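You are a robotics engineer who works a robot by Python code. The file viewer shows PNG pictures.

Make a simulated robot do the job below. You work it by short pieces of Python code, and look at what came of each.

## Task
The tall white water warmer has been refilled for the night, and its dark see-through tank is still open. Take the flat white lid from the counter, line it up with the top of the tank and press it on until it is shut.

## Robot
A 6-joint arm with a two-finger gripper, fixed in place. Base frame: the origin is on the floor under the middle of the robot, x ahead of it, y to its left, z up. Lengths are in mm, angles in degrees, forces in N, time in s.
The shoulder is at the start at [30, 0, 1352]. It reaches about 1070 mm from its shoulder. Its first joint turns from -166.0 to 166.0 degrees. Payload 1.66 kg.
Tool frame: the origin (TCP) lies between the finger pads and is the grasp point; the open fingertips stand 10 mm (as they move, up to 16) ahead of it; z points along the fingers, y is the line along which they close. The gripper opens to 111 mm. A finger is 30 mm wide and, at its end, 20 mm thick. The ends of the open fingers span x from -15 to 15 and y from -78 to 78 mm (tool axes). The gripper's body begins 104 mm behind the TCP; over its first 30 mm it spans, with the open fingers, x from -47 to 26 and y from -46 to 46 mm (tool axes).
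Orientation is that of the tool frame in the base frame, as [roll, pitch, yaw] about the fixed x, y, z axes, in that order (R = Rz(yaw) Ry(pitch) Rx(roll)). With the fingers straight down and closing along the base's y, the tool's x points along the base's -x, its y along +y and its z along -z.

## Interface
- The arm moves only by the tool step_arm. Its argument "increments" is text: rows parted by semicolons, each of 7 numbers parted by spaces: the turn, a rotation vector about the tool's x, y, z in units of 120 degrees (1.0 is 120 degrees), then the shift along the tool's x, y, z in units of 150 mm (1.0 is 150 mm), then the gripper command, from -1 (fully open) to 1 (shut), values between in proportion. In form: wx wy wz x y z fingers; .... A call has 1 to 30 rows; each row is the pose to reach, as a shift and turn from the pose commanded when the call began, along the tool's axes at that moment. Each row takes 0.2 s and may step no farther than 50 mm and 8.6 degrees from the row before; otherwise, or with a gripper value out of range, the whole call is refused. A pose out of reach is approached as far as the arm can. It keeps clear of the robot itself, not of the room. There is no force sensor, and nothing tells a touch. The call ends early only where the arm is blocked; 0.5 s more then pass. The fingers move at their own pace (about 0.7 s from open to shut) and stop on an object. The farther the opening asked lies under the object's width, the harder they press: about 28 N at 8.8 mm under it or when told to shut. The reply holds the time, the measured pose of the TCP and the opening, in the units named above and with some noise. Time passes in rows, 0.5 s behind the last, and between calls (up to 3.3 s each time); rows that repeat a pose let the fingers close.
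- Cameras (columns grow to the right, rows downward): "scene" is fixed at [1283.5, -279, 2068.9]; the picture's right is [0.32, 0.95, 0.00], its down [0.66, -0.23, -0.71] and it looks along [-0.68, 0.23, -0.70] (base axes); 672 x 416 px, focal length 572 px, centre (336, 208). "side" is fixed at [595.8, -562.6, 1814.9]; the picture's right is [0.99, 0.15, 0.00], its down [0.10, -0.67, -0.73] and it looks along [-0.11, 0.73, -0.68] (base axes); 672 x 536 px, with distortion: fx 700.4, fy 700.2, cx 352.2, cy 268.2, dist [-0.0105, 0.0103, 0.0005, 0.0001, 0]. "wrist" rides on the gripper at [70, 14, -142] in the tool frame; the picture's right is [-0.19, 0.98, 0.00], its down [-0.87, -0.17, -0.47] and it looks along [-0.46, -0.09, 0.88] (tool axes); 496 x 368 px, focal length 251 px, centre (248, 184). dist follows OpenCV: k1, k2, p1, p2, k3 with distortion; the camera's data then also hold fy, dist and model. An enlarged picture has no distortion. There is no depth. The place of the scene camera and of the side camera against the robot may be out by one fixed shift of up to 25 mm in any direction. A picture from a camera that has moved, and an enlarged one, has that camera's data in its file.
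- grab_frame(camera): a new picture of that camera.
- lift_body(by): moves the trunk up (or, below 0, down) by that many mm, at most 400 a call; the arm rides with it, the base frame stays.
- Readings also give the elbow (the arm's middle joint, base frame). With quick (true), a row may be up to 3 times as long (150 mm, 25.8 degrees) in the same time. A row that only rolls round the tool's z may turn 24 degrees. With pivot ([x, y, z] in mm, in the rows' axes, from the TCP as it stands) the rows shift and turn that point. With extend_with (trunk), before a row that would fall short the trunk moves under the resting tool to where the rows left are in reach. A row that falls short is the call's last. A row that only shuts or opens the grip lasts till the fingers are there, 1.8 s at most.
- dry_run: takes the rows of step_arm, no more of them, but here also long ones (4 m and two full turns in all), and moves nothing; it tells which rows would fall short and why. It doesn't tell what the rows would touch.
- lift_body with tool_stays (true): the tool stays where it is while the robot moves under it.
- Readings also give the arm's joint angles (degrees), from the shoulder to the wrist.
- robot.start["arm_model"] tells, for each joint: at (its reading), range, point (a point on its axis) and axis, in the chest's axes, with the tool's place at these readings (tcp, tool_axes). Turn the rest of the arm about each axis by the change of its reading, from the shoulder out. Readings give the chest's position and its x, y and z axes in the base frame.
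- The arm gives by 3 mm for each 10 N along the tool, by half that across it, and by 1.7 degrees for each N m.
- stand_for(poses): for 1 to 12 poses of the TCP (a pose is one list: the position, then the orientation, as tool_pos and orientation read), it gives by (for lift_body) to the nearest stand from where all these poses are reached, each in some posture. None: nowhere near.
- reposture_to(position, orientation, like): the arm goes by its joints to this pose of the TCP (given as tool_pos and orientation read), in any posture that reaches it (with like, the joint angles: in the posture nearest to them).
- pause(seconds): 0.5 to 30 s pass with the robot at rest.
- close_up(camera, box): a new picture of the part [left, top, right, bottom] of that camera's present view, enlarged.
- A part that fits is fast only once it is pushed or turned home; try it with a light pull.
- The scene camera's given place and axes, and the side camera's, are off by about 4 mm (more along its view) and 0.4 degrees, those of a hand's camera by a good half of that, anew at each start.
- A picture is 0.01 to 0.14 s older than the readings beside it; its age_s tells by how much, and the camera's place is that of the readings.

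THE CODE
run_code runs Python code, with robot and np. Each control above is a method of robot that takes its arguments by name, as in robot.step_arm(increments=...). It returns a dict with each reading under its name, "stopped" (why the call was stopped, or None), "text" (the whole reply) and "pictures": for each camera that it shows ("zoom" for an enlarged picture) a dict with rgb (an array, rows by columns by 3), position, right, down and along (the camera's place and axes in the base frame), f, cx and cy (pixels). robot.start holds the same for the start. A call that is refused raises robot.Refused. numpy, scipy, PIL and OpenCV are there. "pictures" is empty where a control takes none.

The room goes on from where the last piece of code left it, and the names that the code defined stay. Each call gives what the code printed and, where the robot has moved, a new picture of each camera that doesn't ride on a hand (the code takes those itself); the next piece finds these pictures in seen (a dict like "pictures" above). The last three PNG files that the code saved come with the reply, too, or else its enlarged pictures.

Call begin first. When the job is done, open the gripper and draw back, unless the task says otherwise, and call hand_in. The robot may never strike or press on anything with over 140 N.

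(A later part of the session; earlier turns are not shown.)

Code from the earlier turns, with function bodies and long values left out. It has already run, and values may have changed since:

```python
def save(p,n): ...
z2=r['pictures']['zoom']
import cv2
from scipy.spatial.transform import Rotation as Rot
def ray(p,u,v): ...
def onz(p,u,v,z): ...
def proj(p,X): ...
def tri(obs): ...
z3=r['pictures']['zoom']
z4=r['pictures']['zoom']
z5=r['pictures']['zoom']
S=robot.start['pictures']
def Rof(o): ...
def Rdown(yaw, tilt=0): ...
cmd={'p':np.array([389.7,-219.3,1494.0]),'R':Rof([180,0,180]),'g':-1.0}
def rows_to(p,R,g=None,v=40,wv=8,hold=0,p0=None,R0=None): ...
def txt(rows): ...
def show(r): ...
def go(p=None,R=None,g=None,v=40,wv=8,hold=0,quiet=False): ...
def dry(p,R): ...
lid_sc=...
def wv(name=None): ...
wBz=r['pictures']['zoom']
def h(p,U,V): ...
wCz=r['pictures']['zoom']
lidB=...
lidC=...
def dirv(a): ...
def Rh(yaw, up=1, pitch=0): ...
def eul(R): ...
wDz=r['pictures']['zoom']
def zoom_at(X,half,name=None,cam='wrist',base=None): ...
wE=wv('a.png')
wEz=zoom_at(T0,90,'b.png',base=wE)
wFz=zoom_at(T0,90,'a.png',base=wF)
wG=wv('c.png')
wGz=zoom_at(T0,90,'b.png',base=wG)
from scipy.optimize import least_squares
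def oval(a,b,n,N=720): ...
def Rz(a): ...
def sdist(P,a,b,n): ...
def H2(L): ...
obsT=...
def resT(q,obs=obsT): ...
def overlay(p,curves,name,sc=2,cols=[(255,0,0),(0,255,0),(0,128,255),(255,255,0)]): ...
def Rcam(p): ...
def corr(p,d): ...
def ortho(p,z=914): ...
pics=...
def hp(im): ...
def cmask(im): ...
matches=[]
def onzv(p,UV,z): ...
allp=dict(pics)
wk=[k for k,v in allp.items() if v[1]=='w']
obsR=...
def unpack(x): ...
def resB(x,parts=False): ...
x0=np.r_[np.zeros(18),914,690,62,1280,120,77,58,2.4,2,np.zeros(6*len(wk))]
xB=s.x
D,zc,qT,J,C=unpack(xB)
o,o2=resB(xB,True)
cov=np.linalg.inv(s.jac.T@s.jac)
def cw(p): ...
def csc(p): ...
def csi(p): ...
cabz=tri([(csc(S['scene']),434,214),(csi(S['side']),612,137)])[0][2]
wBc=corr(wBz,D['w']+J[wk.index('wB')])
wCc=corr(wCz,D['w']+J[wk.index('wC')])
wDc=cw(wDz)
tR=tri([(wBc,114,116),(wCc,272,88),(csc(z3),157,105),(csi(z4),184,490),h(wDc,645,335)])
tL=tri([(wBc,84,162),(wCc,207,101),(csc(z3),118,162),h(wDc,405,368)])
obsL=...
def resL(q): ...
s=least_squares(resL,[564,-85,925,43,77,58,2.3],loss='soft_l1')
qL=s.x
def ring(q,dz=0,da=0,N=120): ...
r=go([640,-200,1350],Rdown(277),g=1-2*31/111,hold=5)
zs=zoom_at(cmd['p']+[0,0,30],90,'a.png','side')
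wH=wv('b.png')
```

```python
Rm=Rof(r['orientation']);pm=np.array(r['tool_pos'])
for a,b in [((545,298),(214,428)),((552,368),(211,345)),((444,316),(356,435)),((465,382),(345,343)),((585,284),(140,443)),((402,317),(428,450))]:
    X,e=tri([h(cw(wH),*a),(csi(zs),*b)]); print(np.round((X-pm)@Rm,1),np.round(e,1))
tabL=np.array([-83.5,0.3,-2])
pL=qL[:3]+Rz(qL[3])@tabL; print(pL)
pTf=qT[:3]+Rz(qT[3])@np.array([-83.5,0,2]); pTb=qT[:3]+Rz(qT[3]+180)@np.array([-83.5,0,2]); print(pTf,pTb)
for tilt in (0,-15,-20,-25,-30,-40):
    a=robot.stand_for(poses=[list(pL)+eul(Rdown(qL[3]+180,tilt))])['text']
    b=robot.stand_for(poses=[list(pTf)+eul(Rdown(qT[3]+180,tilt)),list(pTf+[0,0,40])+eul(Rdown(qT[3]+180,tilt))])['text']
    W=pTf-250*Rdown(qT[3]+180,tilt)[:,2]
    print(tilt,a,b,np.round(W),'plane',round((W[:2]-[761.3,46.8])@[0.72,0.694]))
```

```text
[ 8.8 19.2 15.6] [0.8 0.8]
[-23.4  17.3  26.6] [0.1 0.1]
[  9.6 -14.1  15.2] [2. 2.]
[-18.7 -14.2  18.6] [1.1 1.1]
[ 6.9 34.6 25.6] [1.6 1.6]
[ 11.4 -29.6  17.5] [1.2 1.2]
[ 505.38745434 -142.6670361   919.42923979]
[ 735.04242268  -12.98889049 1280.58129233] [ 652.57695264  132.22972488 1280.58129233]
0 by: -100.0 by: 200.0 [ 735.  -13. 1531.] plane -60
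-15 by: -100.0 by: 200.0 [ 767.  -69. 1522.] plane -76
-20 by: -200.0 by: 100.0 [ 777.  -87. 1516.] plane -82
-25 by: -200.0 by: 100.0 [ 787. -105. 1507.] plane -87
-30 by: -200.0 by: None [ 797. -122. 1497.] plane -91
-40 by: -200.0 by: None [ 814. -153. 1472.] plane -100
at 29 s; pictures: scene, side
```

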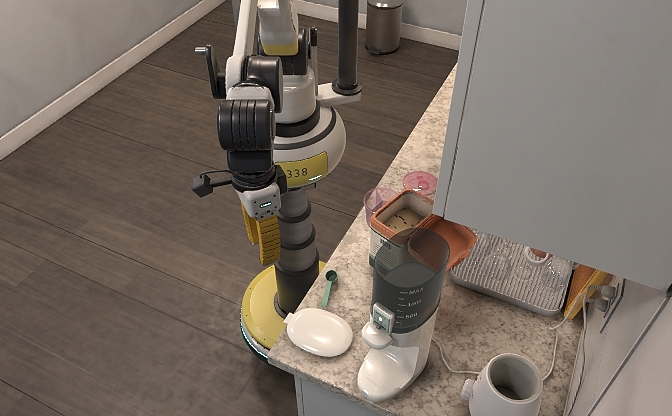

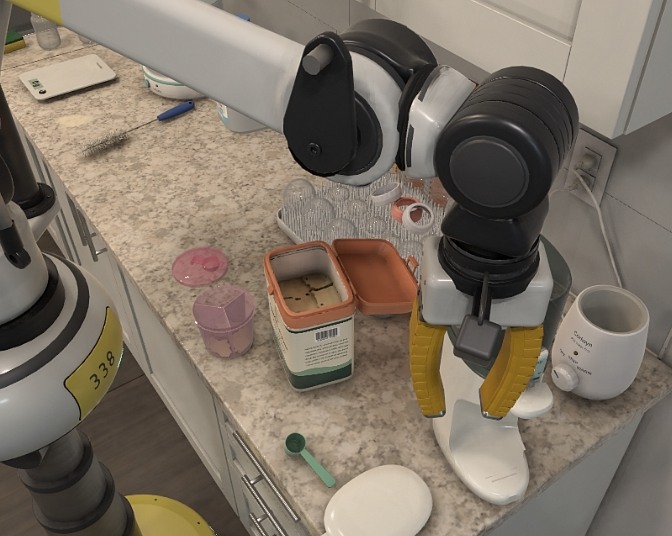

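```python
r=go([640,-200,1350],Rdown(173,-48),hold=2)
def toolgrid(r):
    Rm=Rof(r['orientation']);pm=np.array(r['tool_pos'])
    G=np.array([[-15,y,z] for y in range(-40,41,10) for z in range(-40,21,10)],float)
    return [G@Rm.T+pm,[np.array([-15,0,0])@Rm.T+pm]]
za=zoom_at(cmd['p'],56,None,'scene'); overlay(csc(za),toolgrid(r),'a.png')
r=go(g=1,hold=6)
zb=zoom_at(cmd['p'],56,None,'scene'); overlay(csc(zb),toolgrid(r),'b.png')
```

```text
t 31.9 pos [641.4, -199.3, 1349.1] ori [-179.9, 48.3, 173.0] w 31.9 J [22.6, 12.4, 0.0, 125.8, 16.9, 44.1, -22.9] elb [102.3, -31.8, 1717.1] trunk [-350.0, 240.0] stopped None
  err [ 1.4  0.7 -0.9] [-0.1  -0.29 -0.07]
t 33.9 pos [640.9, -200.3, 1348.7] ori [180.0, 48.3, 173.1] w 0.0 J [22.6, 12.4, 0.0, 125.8, 16.9, 44.1, -23.0] elb [102.3, -31.8, 1717.1] trunk [-350.0, 240.0] stopped None
  err [ 0.9 -0.3 -1.3] [-0.04 -0.3   0.1 ]
at 34 s; pictures: scene, side, a.png, b.png
```

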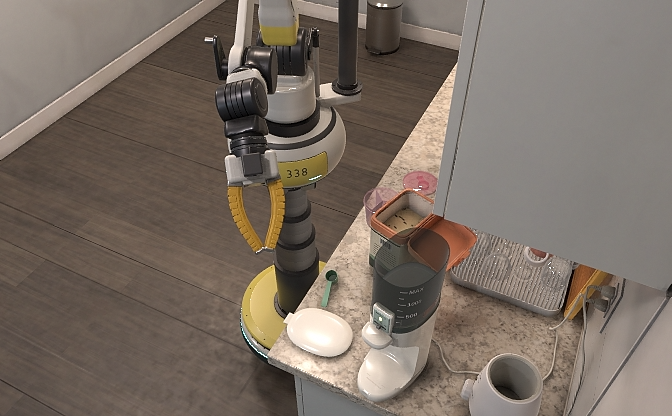

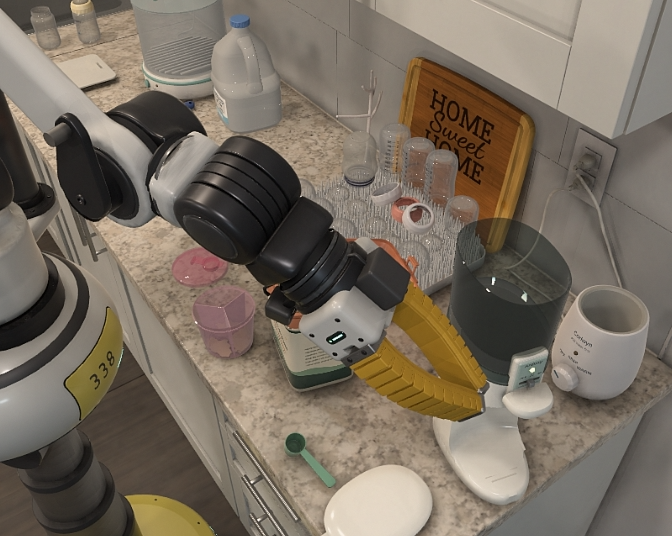

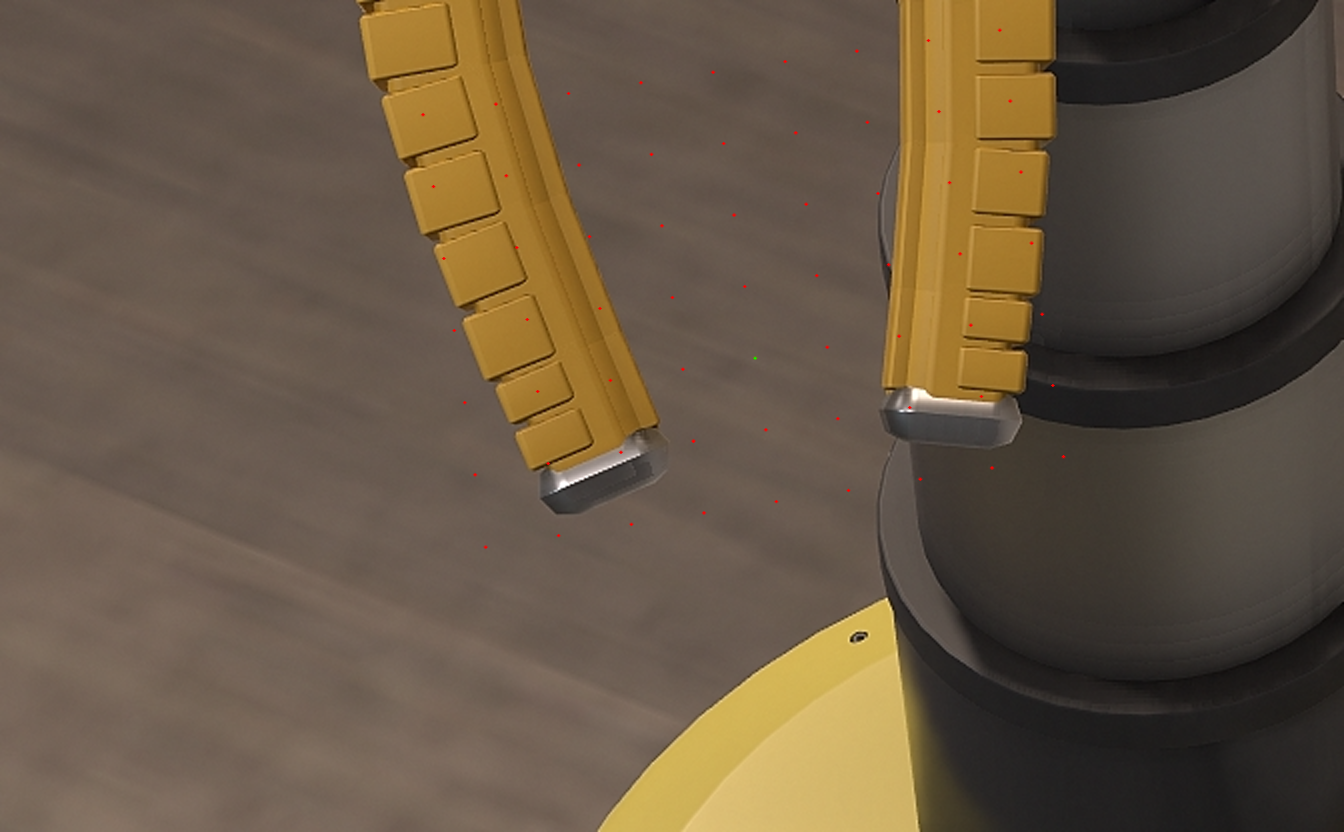

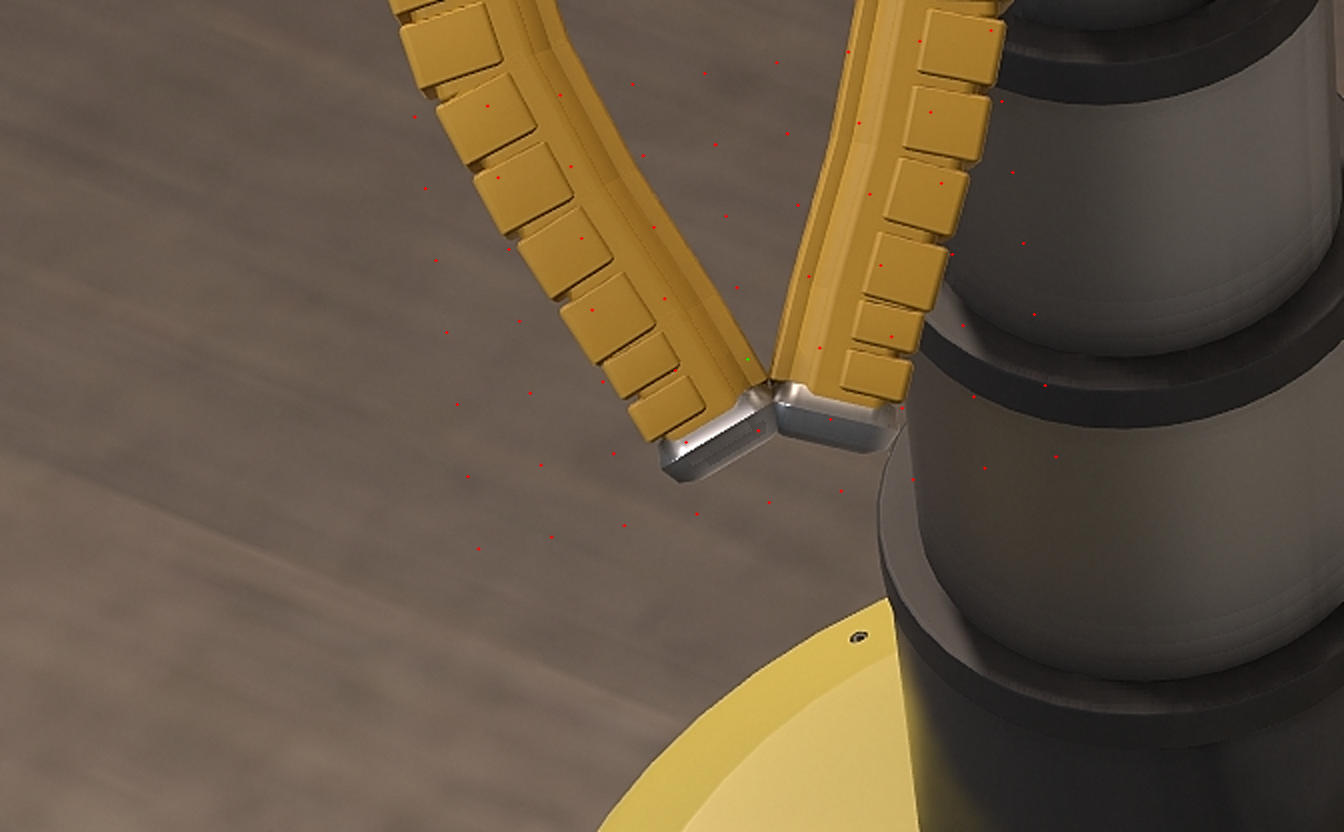

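```python
def gw(w): return 1-2*w/111
TILT=-6
def grip_pose(q,zc_t,xl=-78.5,yl=0.5):
    R=Rdown(q[3]+180,TILT); Q=q[:3]+Rz(q[3])@np.array([xl,yl,-4.0])
    return Q-R@np.array([-15,0,zc_t]),R
pg,Rg=grip_pose(qL,11); print(pg)
r=go([pg[0],pg[1],1300],Rg,g=gw(55))
r=robot.lift_body(by=-170); show(r); cmd['p'][2]-=170
dry(pg,Rg)
r=go(pg+[0,0,30],Rg,v=30,hold=2)
def tool_of(r): return np.array(r['tool_pos']),Rof(r['orientation'])
def lidpts(q):
    tab=np.array([[x,y,0] for x in np.linspace(-77,-89.5,6) for y in(-15.1,16.2)]+[[-89.5,y,0] for y in np.linspace(-15,16,10)])
    return np.vstack([ring(q),tab@Rz(q[3]).T+q[:3]])
w1=zoom_at(pL,70); overlay(cw(w1),[lidpts(qL)],'a.png')
s1=zoom_at(pL+[0,0,10],56,None,'scene'); overlay(csc(s1),[lidpts(qL)],'b.png')
```

```text
[ 497.44366698 -150.37605234  926.80105369]
t 36.2 pos [497.9, -151.0, 1300.4] ori [-180.0, 5.9, -134.8] w 56.2 J [20.5, 12.3, 0.0, 119.5, 5.3, 87.5, -65.8] elb [103.0, -26.2, 1719.7] trunk [-350.0, 240.0] stopped None
  err [ 0.5 -0.6  0.4] [-0.07  0.07  0.02]
t 38.8 pos [499.2, -150.6, 1129.9] ori [-179.9, 5.8, -134.9] w 56.2 J [20.5, 12.4, 0.0, 119.7, 5.3, 87.5, -65.7] elb [106.0, -27.2, 1549.2] trunk [-180.0, 410.0] stopped None
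every row is in reach
t 40.7 pos [498.7, -149.7, 957.0] ori [-179.9, 5.8, -134.9] w 56.2 J [20.5, 32.3, 0.0, 148.5, 5.3, 87.5, -65.7] elb [216.0, -68.6, 1500.3] trunk [-180.0, 410.0] stopped None
  err [1.3 0.7 0.2] [-0.21  0.07 -0.09]
at 41 s; pictures: scene, side, a.png, b.png
```

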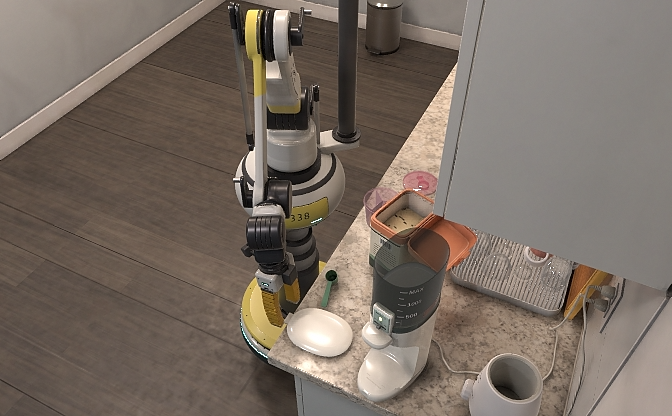

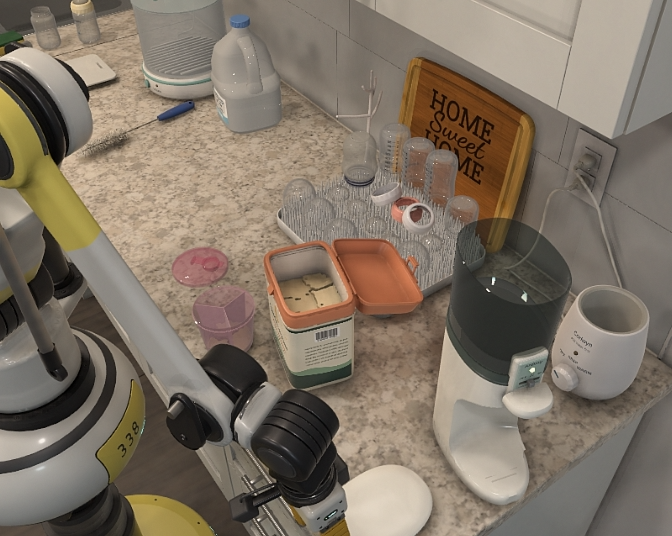

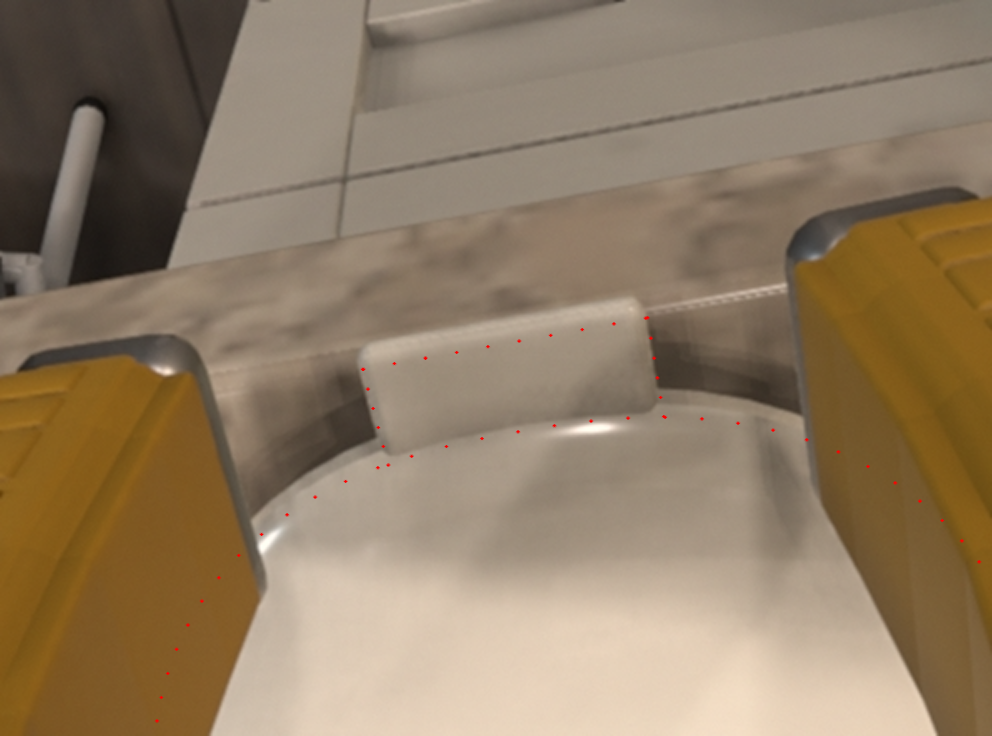

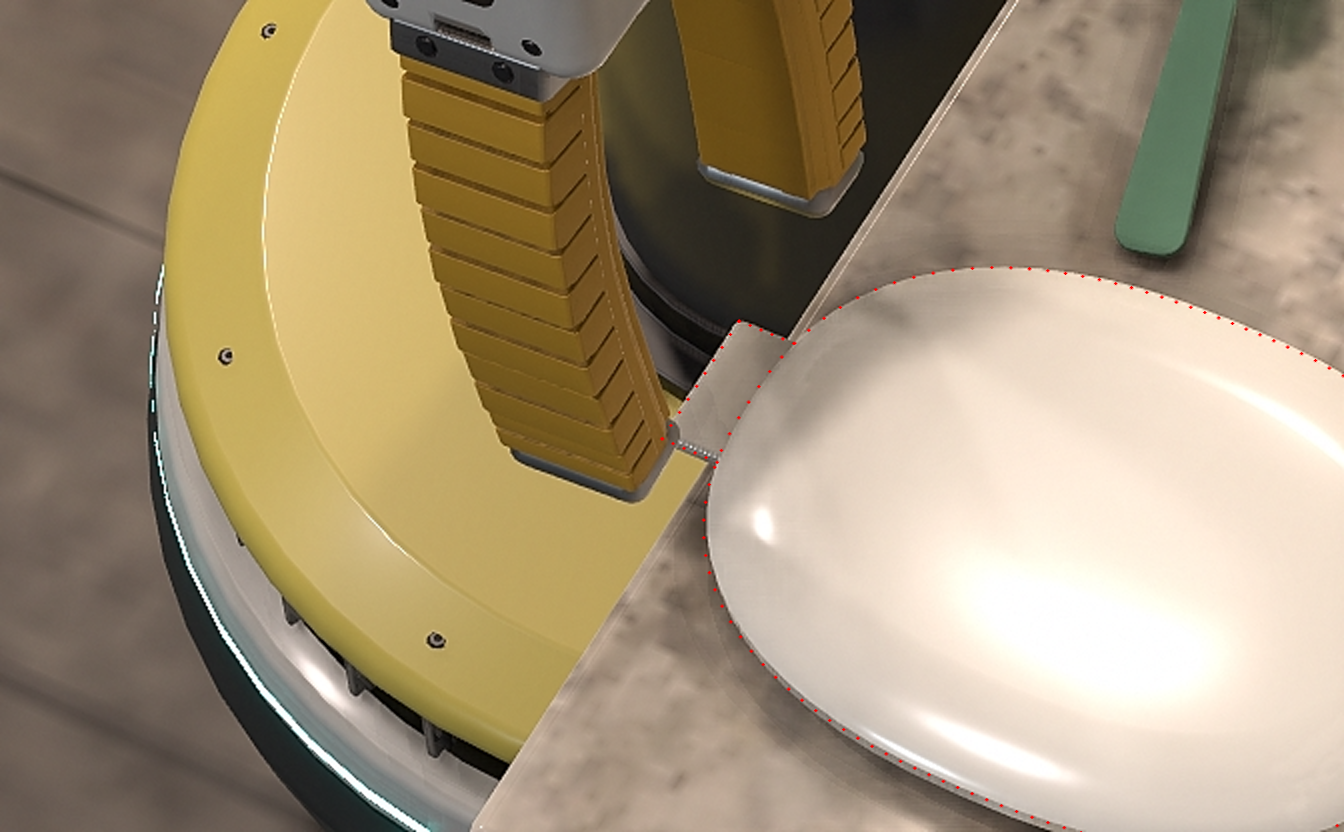

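```python
def meas(n=3):
    P=[];Q=[]
    for i in range(n):
        r=robot.pause(seconds=0.5);P.append(r['tool_pos']);Q.append(Rof(r['orientation']))
    return np.mean(P,0),Rot.from_matrix(np.array(Q)).mean().as_matrix(),r,np.std(P,0)
def sync(n=3):
    p,R,r,sd=meas(n); print('sync',np.round(p-cmd['p'],2),np.round(Rot.from_matrix(R@cmd['R'].T).as_rotvec(degrees=True),2),'sd',np.round(sd,2)); cmd['p']=p;cmd['R']=R; return r
sync(4)
r=go(pg+[0,0,10],Rg,g=gw(44),v=8,hold=2)
r=go(pg+[0,0,1],Rg,v=3,hold=1)
w1=zoom_at(pL,70); overlay(cw(w1),[lidpts(qL)],'a.png')
s1=zoom_at(pL+[0,0,10],56,None,'scene'); overlay(csc(s1),[lidpts(qL)],'b.png')
```

```text
sync [1.03 0.78 0.42] [-0.21  0.07 -0.09] sd [0.04 0.   0.04]
t 43.8 pos [497.2, -150.9, 935.5] ori [179.9, 6.4, -134.9] w 44.8 J [20.8, 35.4, 0.0, 151.8, 5.9, 87.5, -66.1] elb [232.8, -75.2, 1488.9] trunk [-180.0, 410.0] stopped None
  err [-0.2 -0.5 -1.3] [ 0.35 -0.21 -0.07]
t 44.9 pos [497.8, -150.6, 927.3] ori [179.9, 6.3, -135.0] w 44.8 J [20.8, 36.7, 0.0, 153.2, 5.9, 87.6, -66.1] elb [240.4, -80.3, 1481.1] trunk [-180.0, 410.0] stopped None
  err [ 0.4 -0.2 -0.5] [ 0.28 -0.14 -0.17]
at 45 s; pictures: scene, side, a.png, b.png
```

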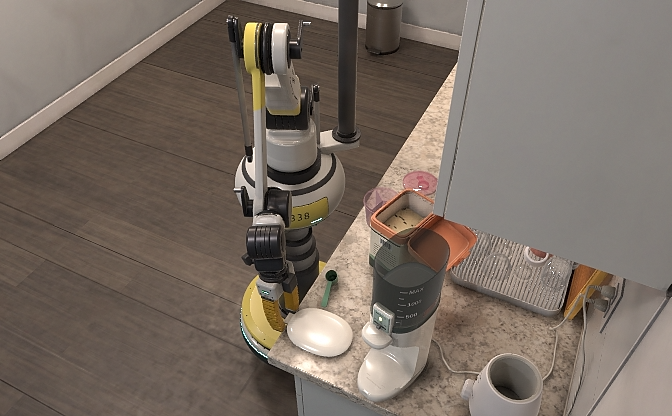

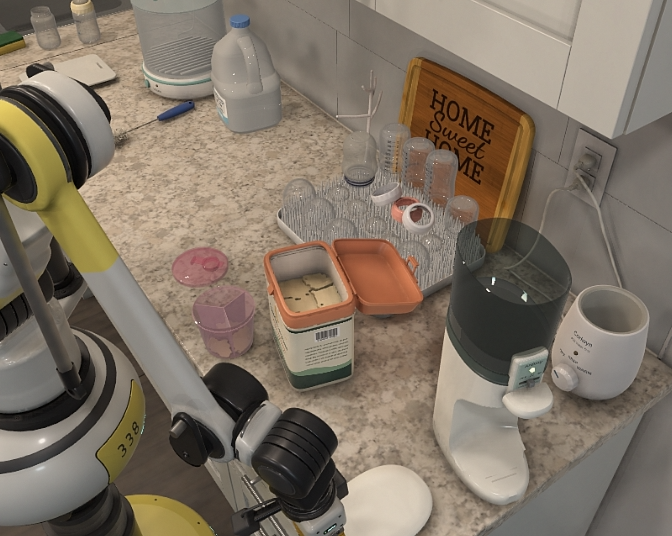

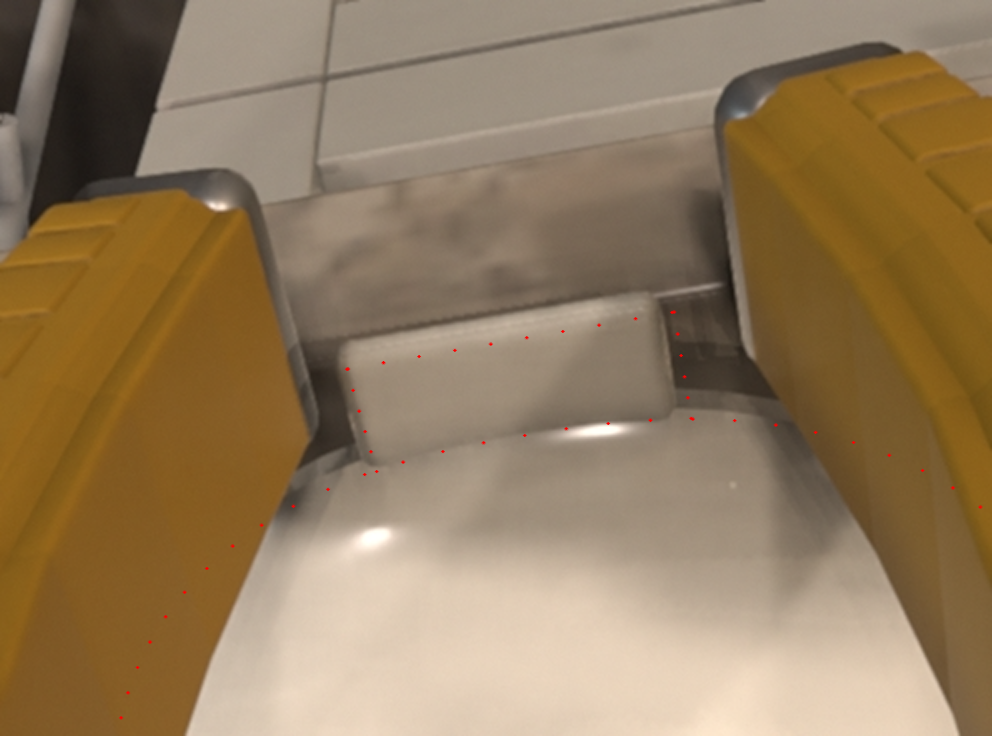

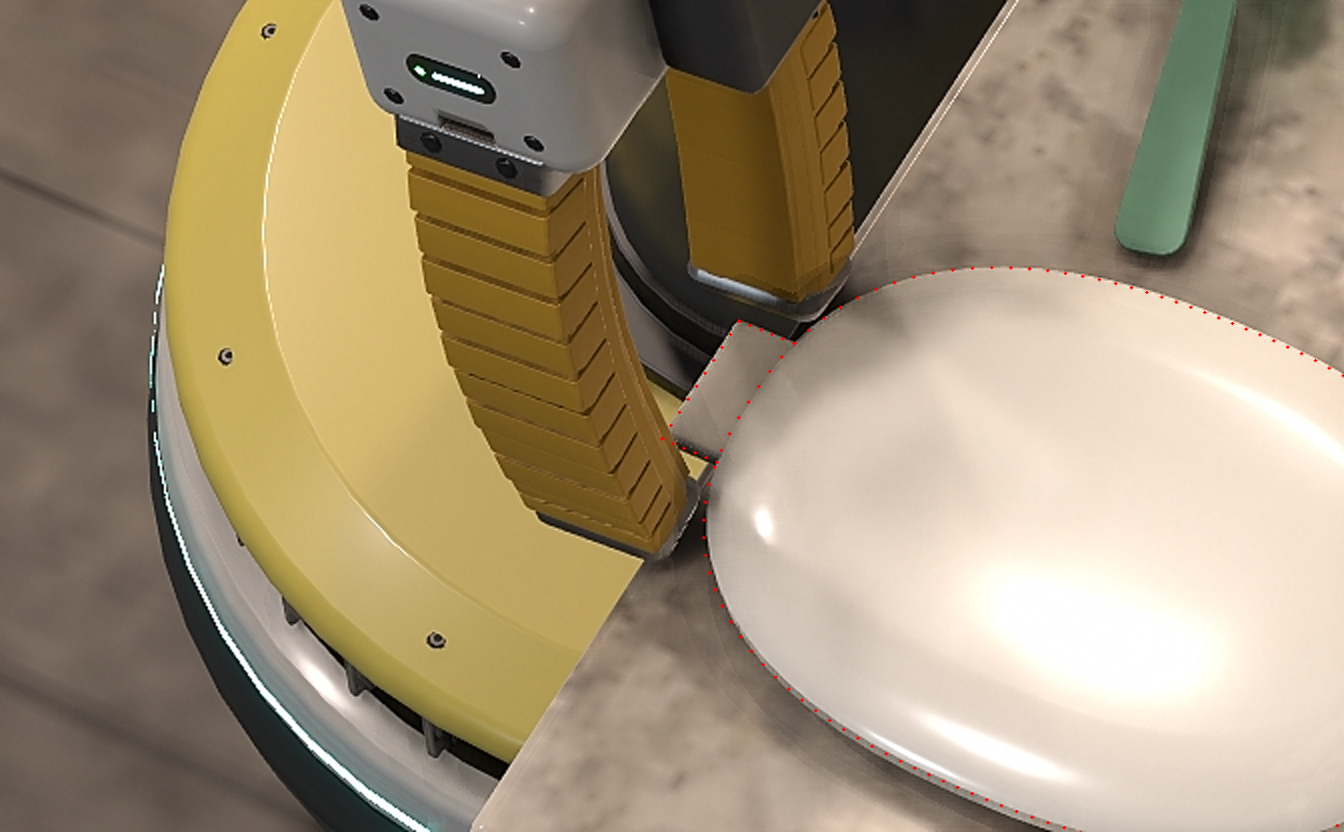

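```python
r=go(g=gw(24),hold=5)
w1=zoom_at(pL,70); overlay(cw(w1),[lidpts(qL)],'a.png')
out=-dirv(qL[3])
r=go(cmd['p']+out*10,v=2,hold=1)
qL2=qL.copy(); qL2[:3]+=out*10
w2=zoom_at(pL+out*10,70); overlay(cw(w2),[lidpts(qL2)],'b.png')
s1=zoom_at(qL2[:3]+out*20,56,None,'scene'); overlay(csc(s1),[lidpts(qL2)],'c.png')
```

```text
t 46.7 pos [497.8, -150.7, 927.6] ori [179.9, 6.4, -134.8] w 30.4 J [20.9, 36.6, 0.0, 153.2, 5.9, 87.5, -66.1] elb [240.4, -80.3, 1481.1] trunk [-180.0, 410.0] stopped None
  err [ 0.4 -0.3 -0.2] [ 0.35 -0.21  0.03]
t 48.2 pos [490.5, -157.4, 926.9] ori [179.9, 6.5, -134.8] w 30.4 J [22.0, 36.4, 0.0, 153.6, 6.0, 87.6, -67.2] elb [235.5, -83.0, 1485.2] trunk [-180.0, 410.0] stopped None
  err [ 0.1  0.1 -0.9] [ 0.42 -0.28  0.03]
at 48 s; pictures: scene, side, a.png, b.png, c.png
```

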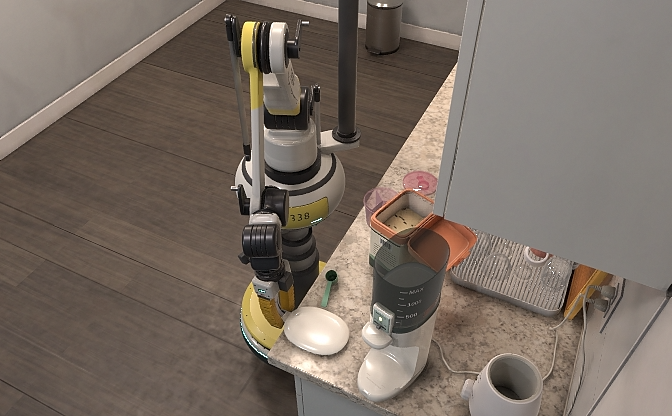

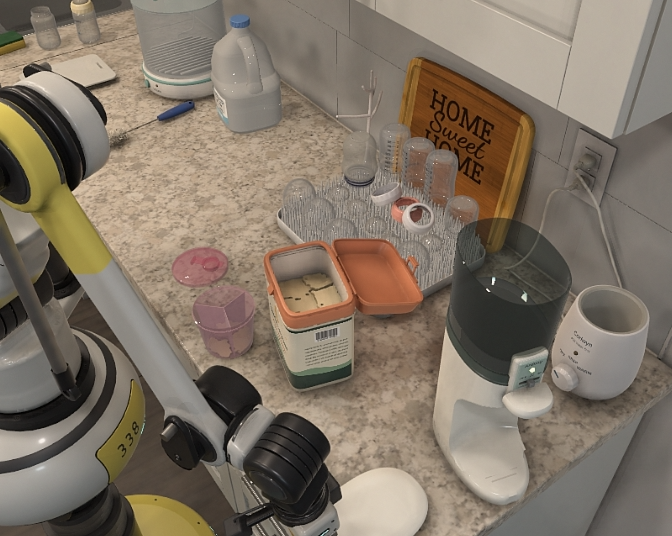

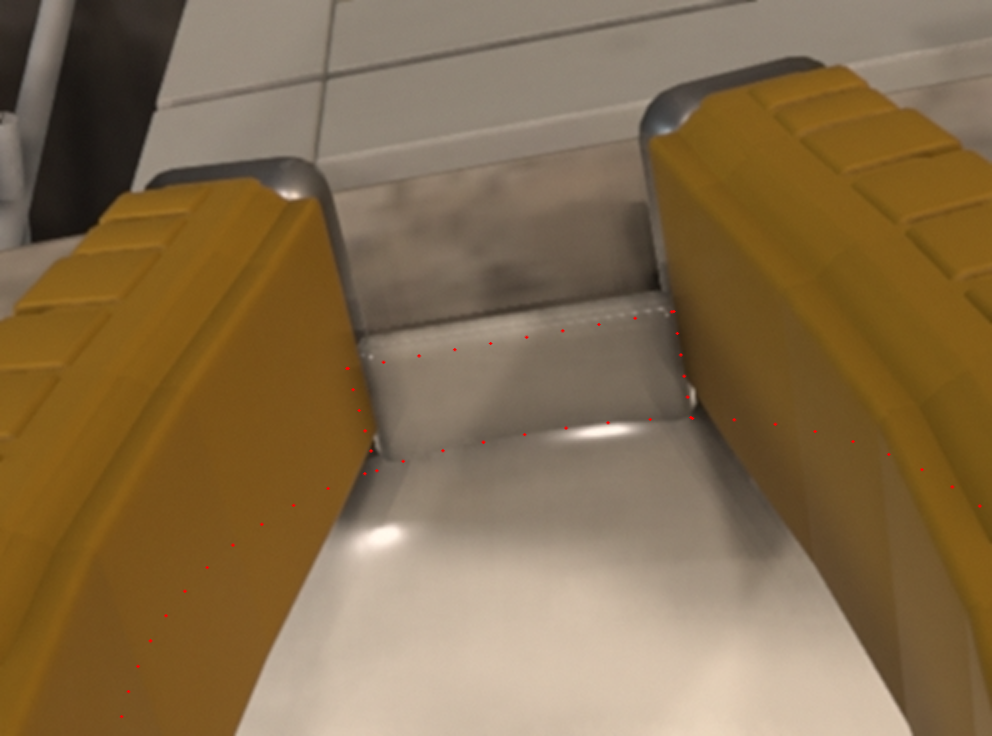

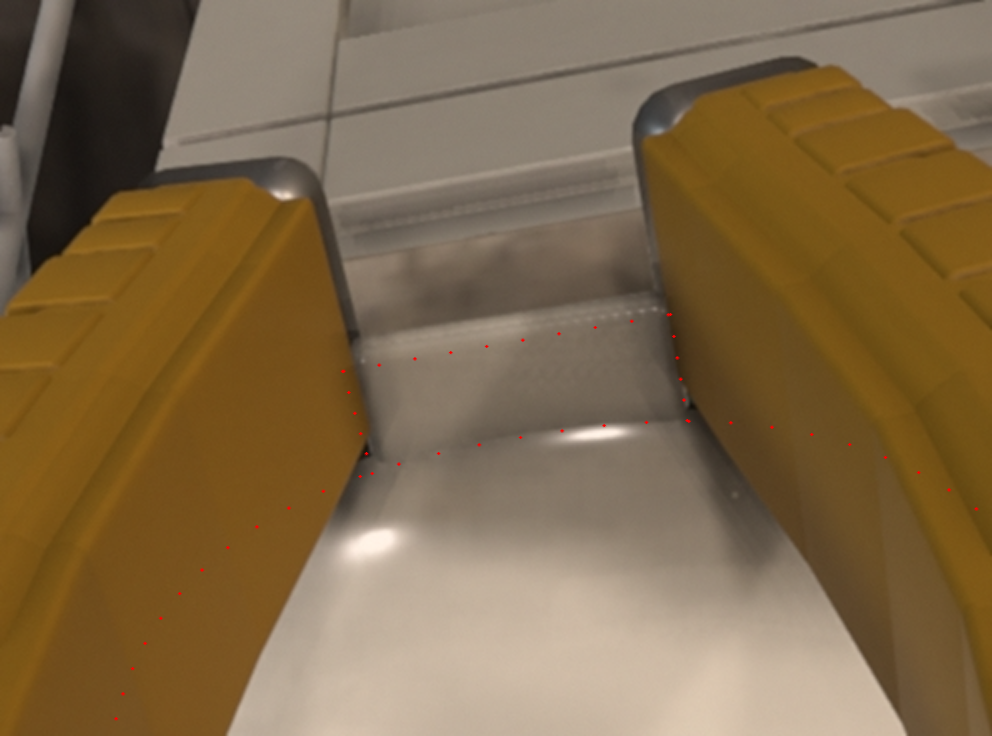

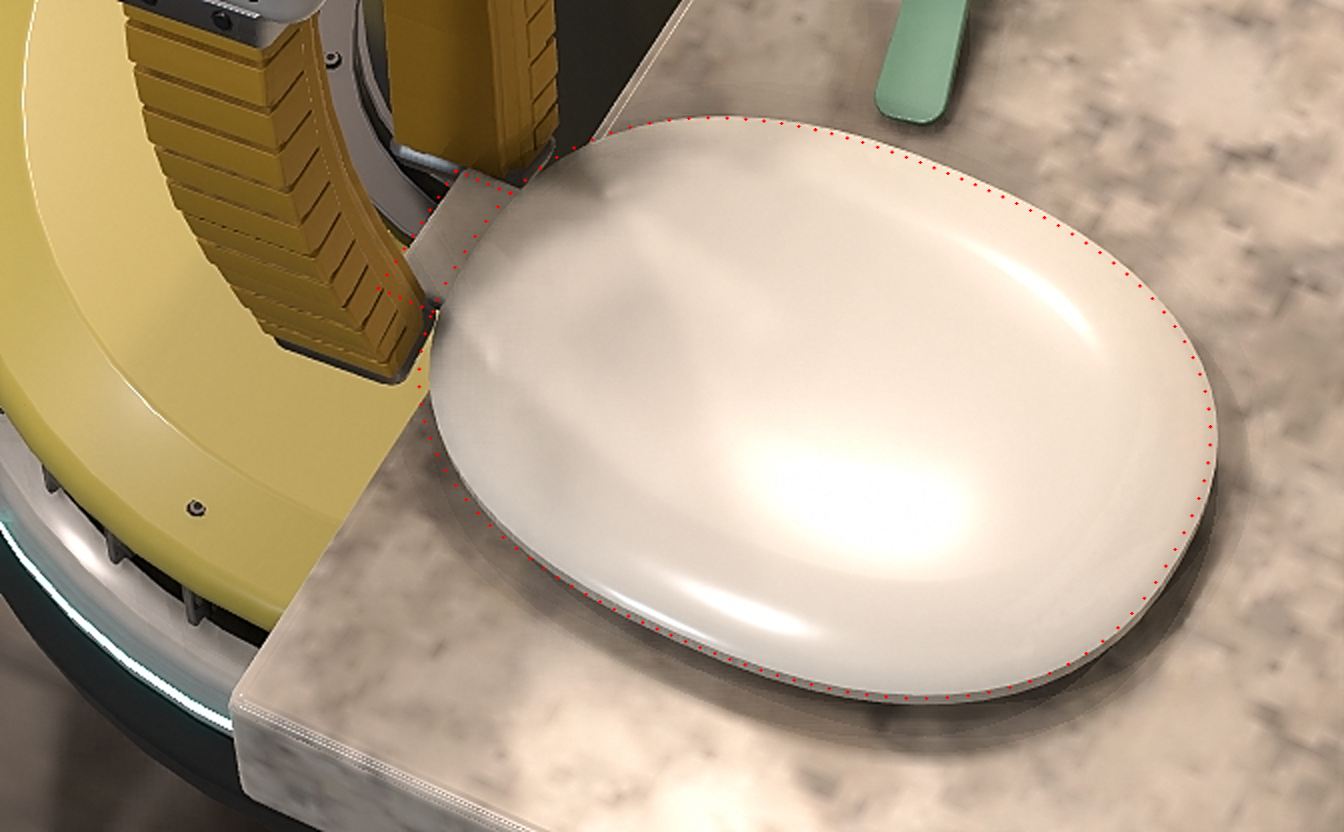

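```python
r=go(g=gw(40),hold=4)
r=go(cmd['p']+[0,0,-3],v=1.5,hold=1)
r=go(g=gw(26),hold=4)
r=go(g=1,hold=4)
pg0,Rg0=tool_of(r)
w1=zoom_at(pL+out*10,70); 
s0=zoom_at(qL2[:3]+out*20,56,None,'scene')
r=go(cmd['p']+[0,0,15],v=3,hold=2)
pg1,Rg1=tool_of(r)
qL3=qL2.copy(); qL3[:3]+=pg1-pg0
w2=zoom_at(pL+out*10+[0,0,15],70); overlay(cw(w2),[lidpts(qL3)],'b.png')
s1=zoom_at(qL2[:3]+out*20,56,None,'scene'); overlay(csc(s1),[lidpts(qL3)],'c.png'); overlay(csc(s0),[lidpts(qL2)],'a.png')
```

```text
t 49.8 pos [490.8, -156.7, 927.9] ori [-179.9, 6.2, -134.9] w 40.5 J [21.9, 36.5, 0.0, 153.7, 5.8, 87.6, -67.1] elb [236.2, -84.5, 1480.1] trunk [-180.0, 410.0] stopped None
  err [0.4 0.8 0.1] [ 0.07 -0.21 -0.09]
t 50.6 pos [489.8, -157.7, 924.2] ori [-179.9, 6.2, -134.9] w 40.5 J [21.9, 36.9, 0.0, 154.2, 5.8, 87.6, -67.1] elb [239.8, -84.3, 1483.2] trunk [-180.0, 410.0] stopped None
  err [-0.6 -0.2 -0.6] [ 0.07 -0.21 -0.09]
t 52.2 pos [489.8, -157.7, 924.4] ori [-179.9, 6.2, -134.9] w 30.9 J [21.9, 36.8, 0.0, 154.1, 5.8, 87.5, -67.1] elb [237.2, -83.5, 1481.9] trunk [-180.0, 410.0] stopped None
  err [-0.6 -0.2 -0.4] [ 0.07 -0.21 -0.09]
t 53.8 pos [490.0, -157.3, 925.1] ori [-180.0, 6.5, -134.9] w 28.1 J [22.0, 36.7, 0.0, 154.1, 6.0, 87.4, -67.2] elb [237.1, -83.2, 1483.7] trunk [-180.0, 410.0] stopped None
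  err [-0.4  0.2  0.3] [ 0.35 -0.35 -0.08]
t 56.2 pos [490.1, -157.4, 940.4] ori [179.9, 6.3, -135.0] w 2.3 J [21.9, 34.5, 0.0, 151.8, 5.8, 87.5, -67.2] elb [224.3, -79.6, 1491.0] trunk [-180.0, 410.0] stopped None
  err [-0.3  0.1  0.6] [ 0.28 -0.14 -0.17]
at 56 s; pictures: scene, side, b.png, c.png, a.png
```

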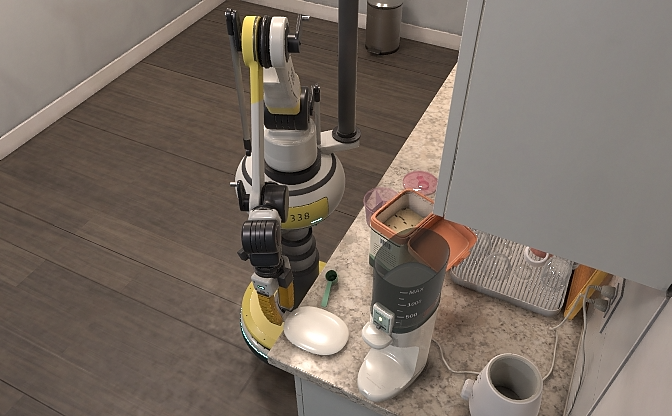

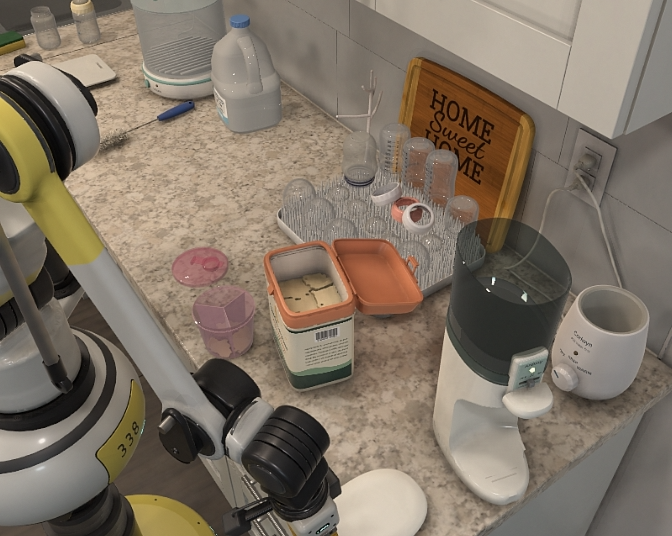

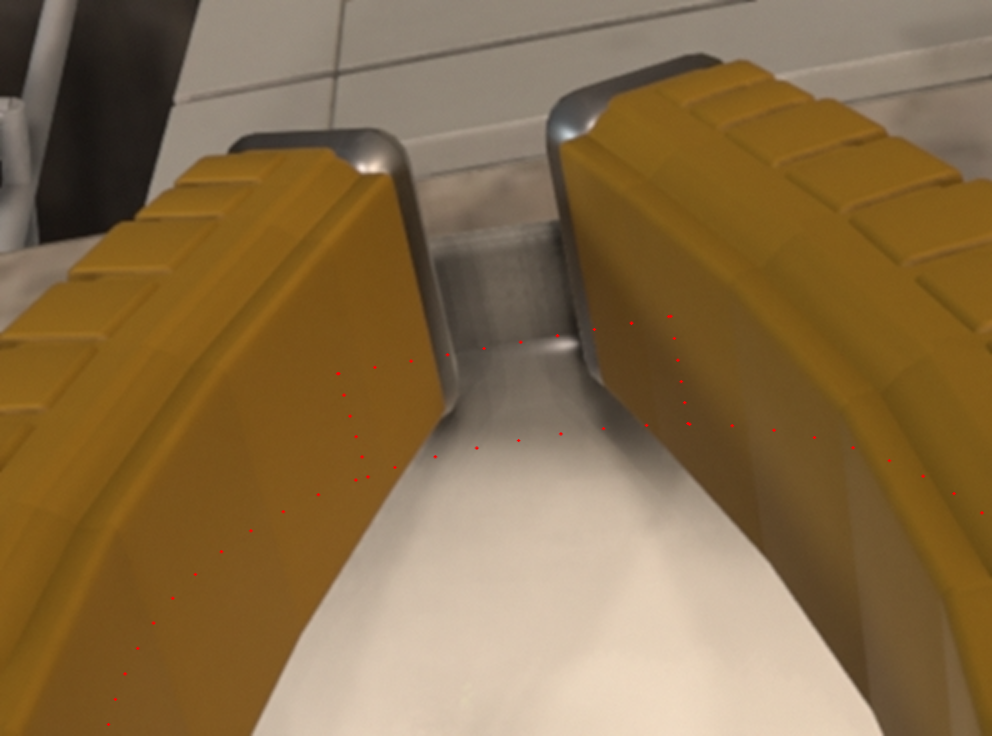

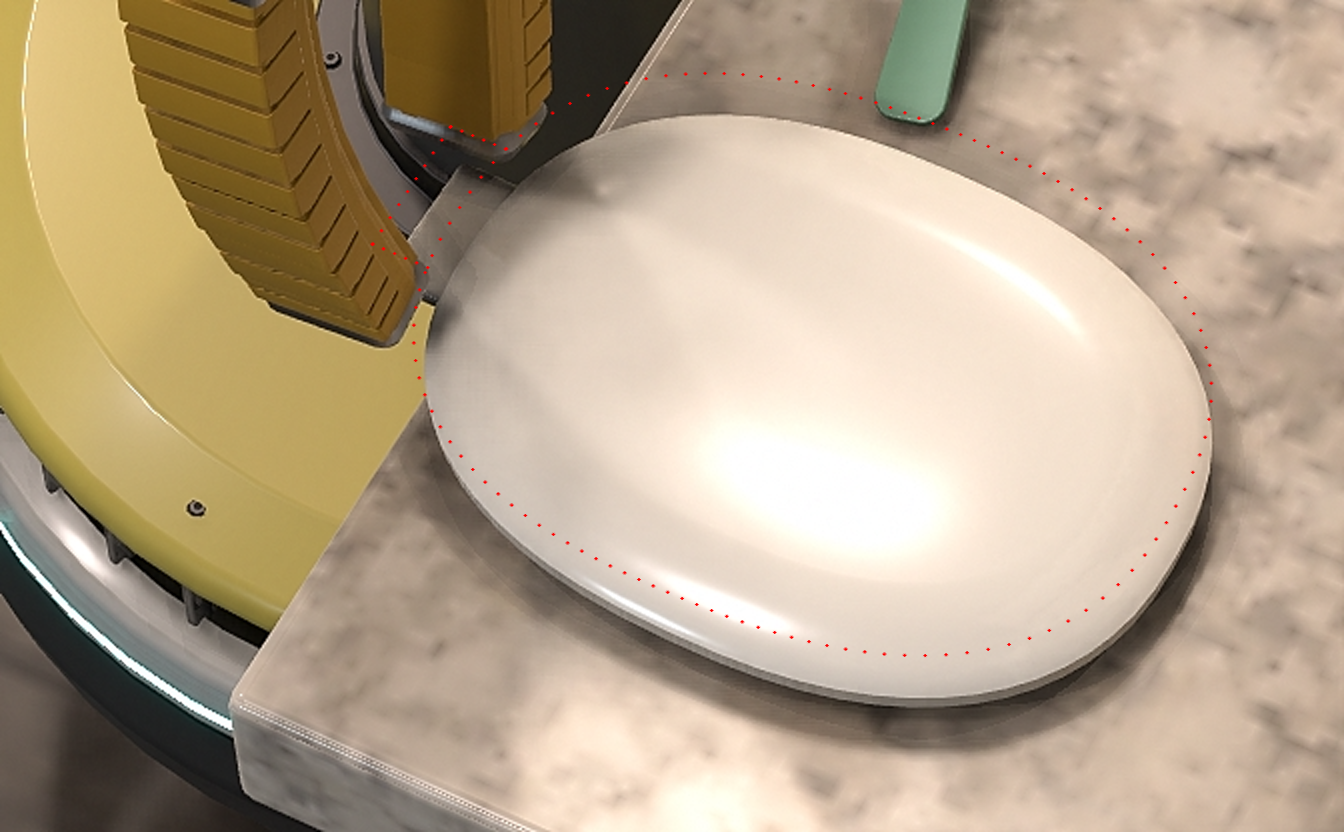

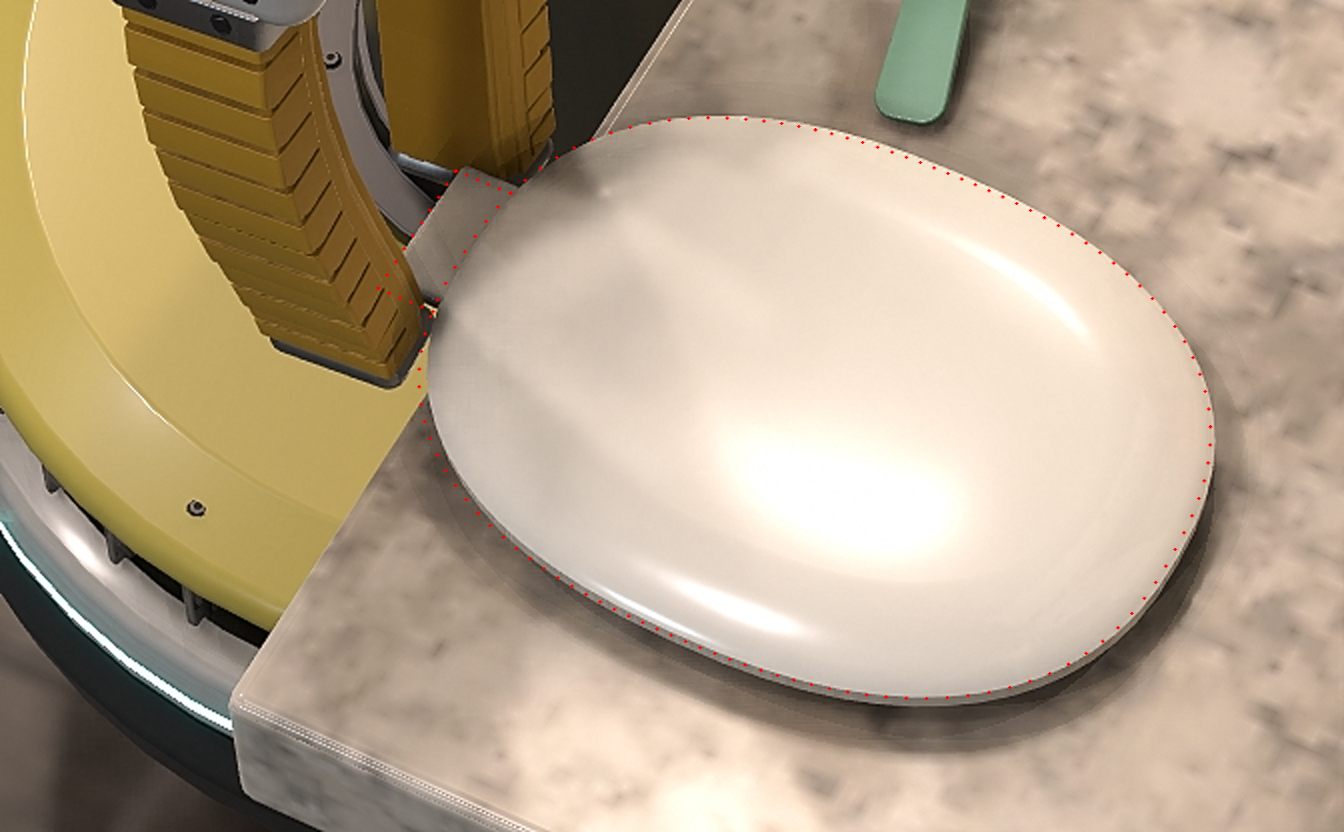

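```python
overlay(cw(w1),[lidpts(qL2)],'a.png')
print(r['text'])
```

```text
time: 56.2
tool_pos: [490.1, -157.4, 940.4]
orientation: [179.9, 6.3, -135.0]
width: 2.3
joint angles: [21.9, 34.5, 0.0, 151.8, 5.8, 87.5, -67.2]
elbow: [224.3, -79.6, 1491.0]
joints allow a turn about the tool's z of: [240.0, -100.0]
trunk travel left (down, up): [-180.0, 410.0]
chest position: [-0.1, -0.6, 1183.3]
chest axes: [[1.0, 0.0, 0.0], [0.0, 1.0, 0.0], [0.0, 0.0, 1.0]]
at 56 s; pictures: a.png
```

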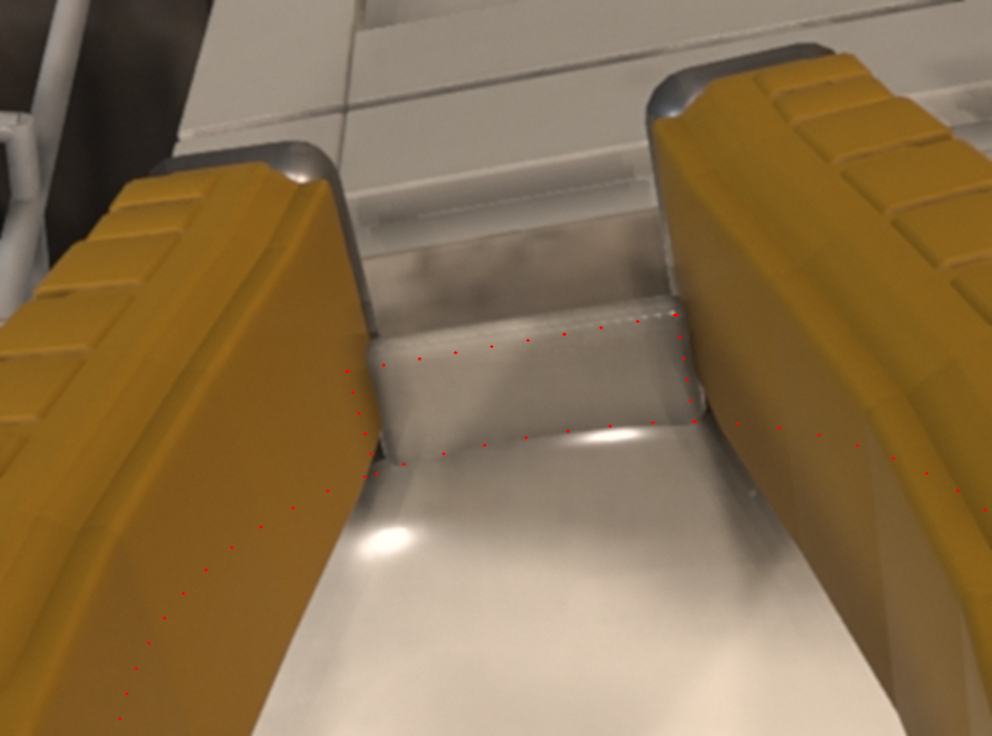

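```python
r=robot.pause(seconds=0.5); show(r)
print(w2['age_s'],s1['age_s'])
w3=zoom_at(pL+out*10+[0,0,15],70); overlay(cw(w3),[lidpts(qL2)],'a.png')
s2=zoom_at(pL+out*10,40,None,'scene'); overlay(csc(s2),[lidpts(qL2)],'b.png')
```

```text
t 56.7 pos [490.1, -157.4, 940.4] ori [179.9, 6.3, -135.0] w 0.2 J [21.9, 34.5, 0.0, 151.8, 5.8, 87.5, -67.2] elb [224.3, -79.6, 1491.0] trunk [-180.0, 410.0] stopped None
0.047 0.097
at 57 s; pictures: scene, side, a.png, b.png
```

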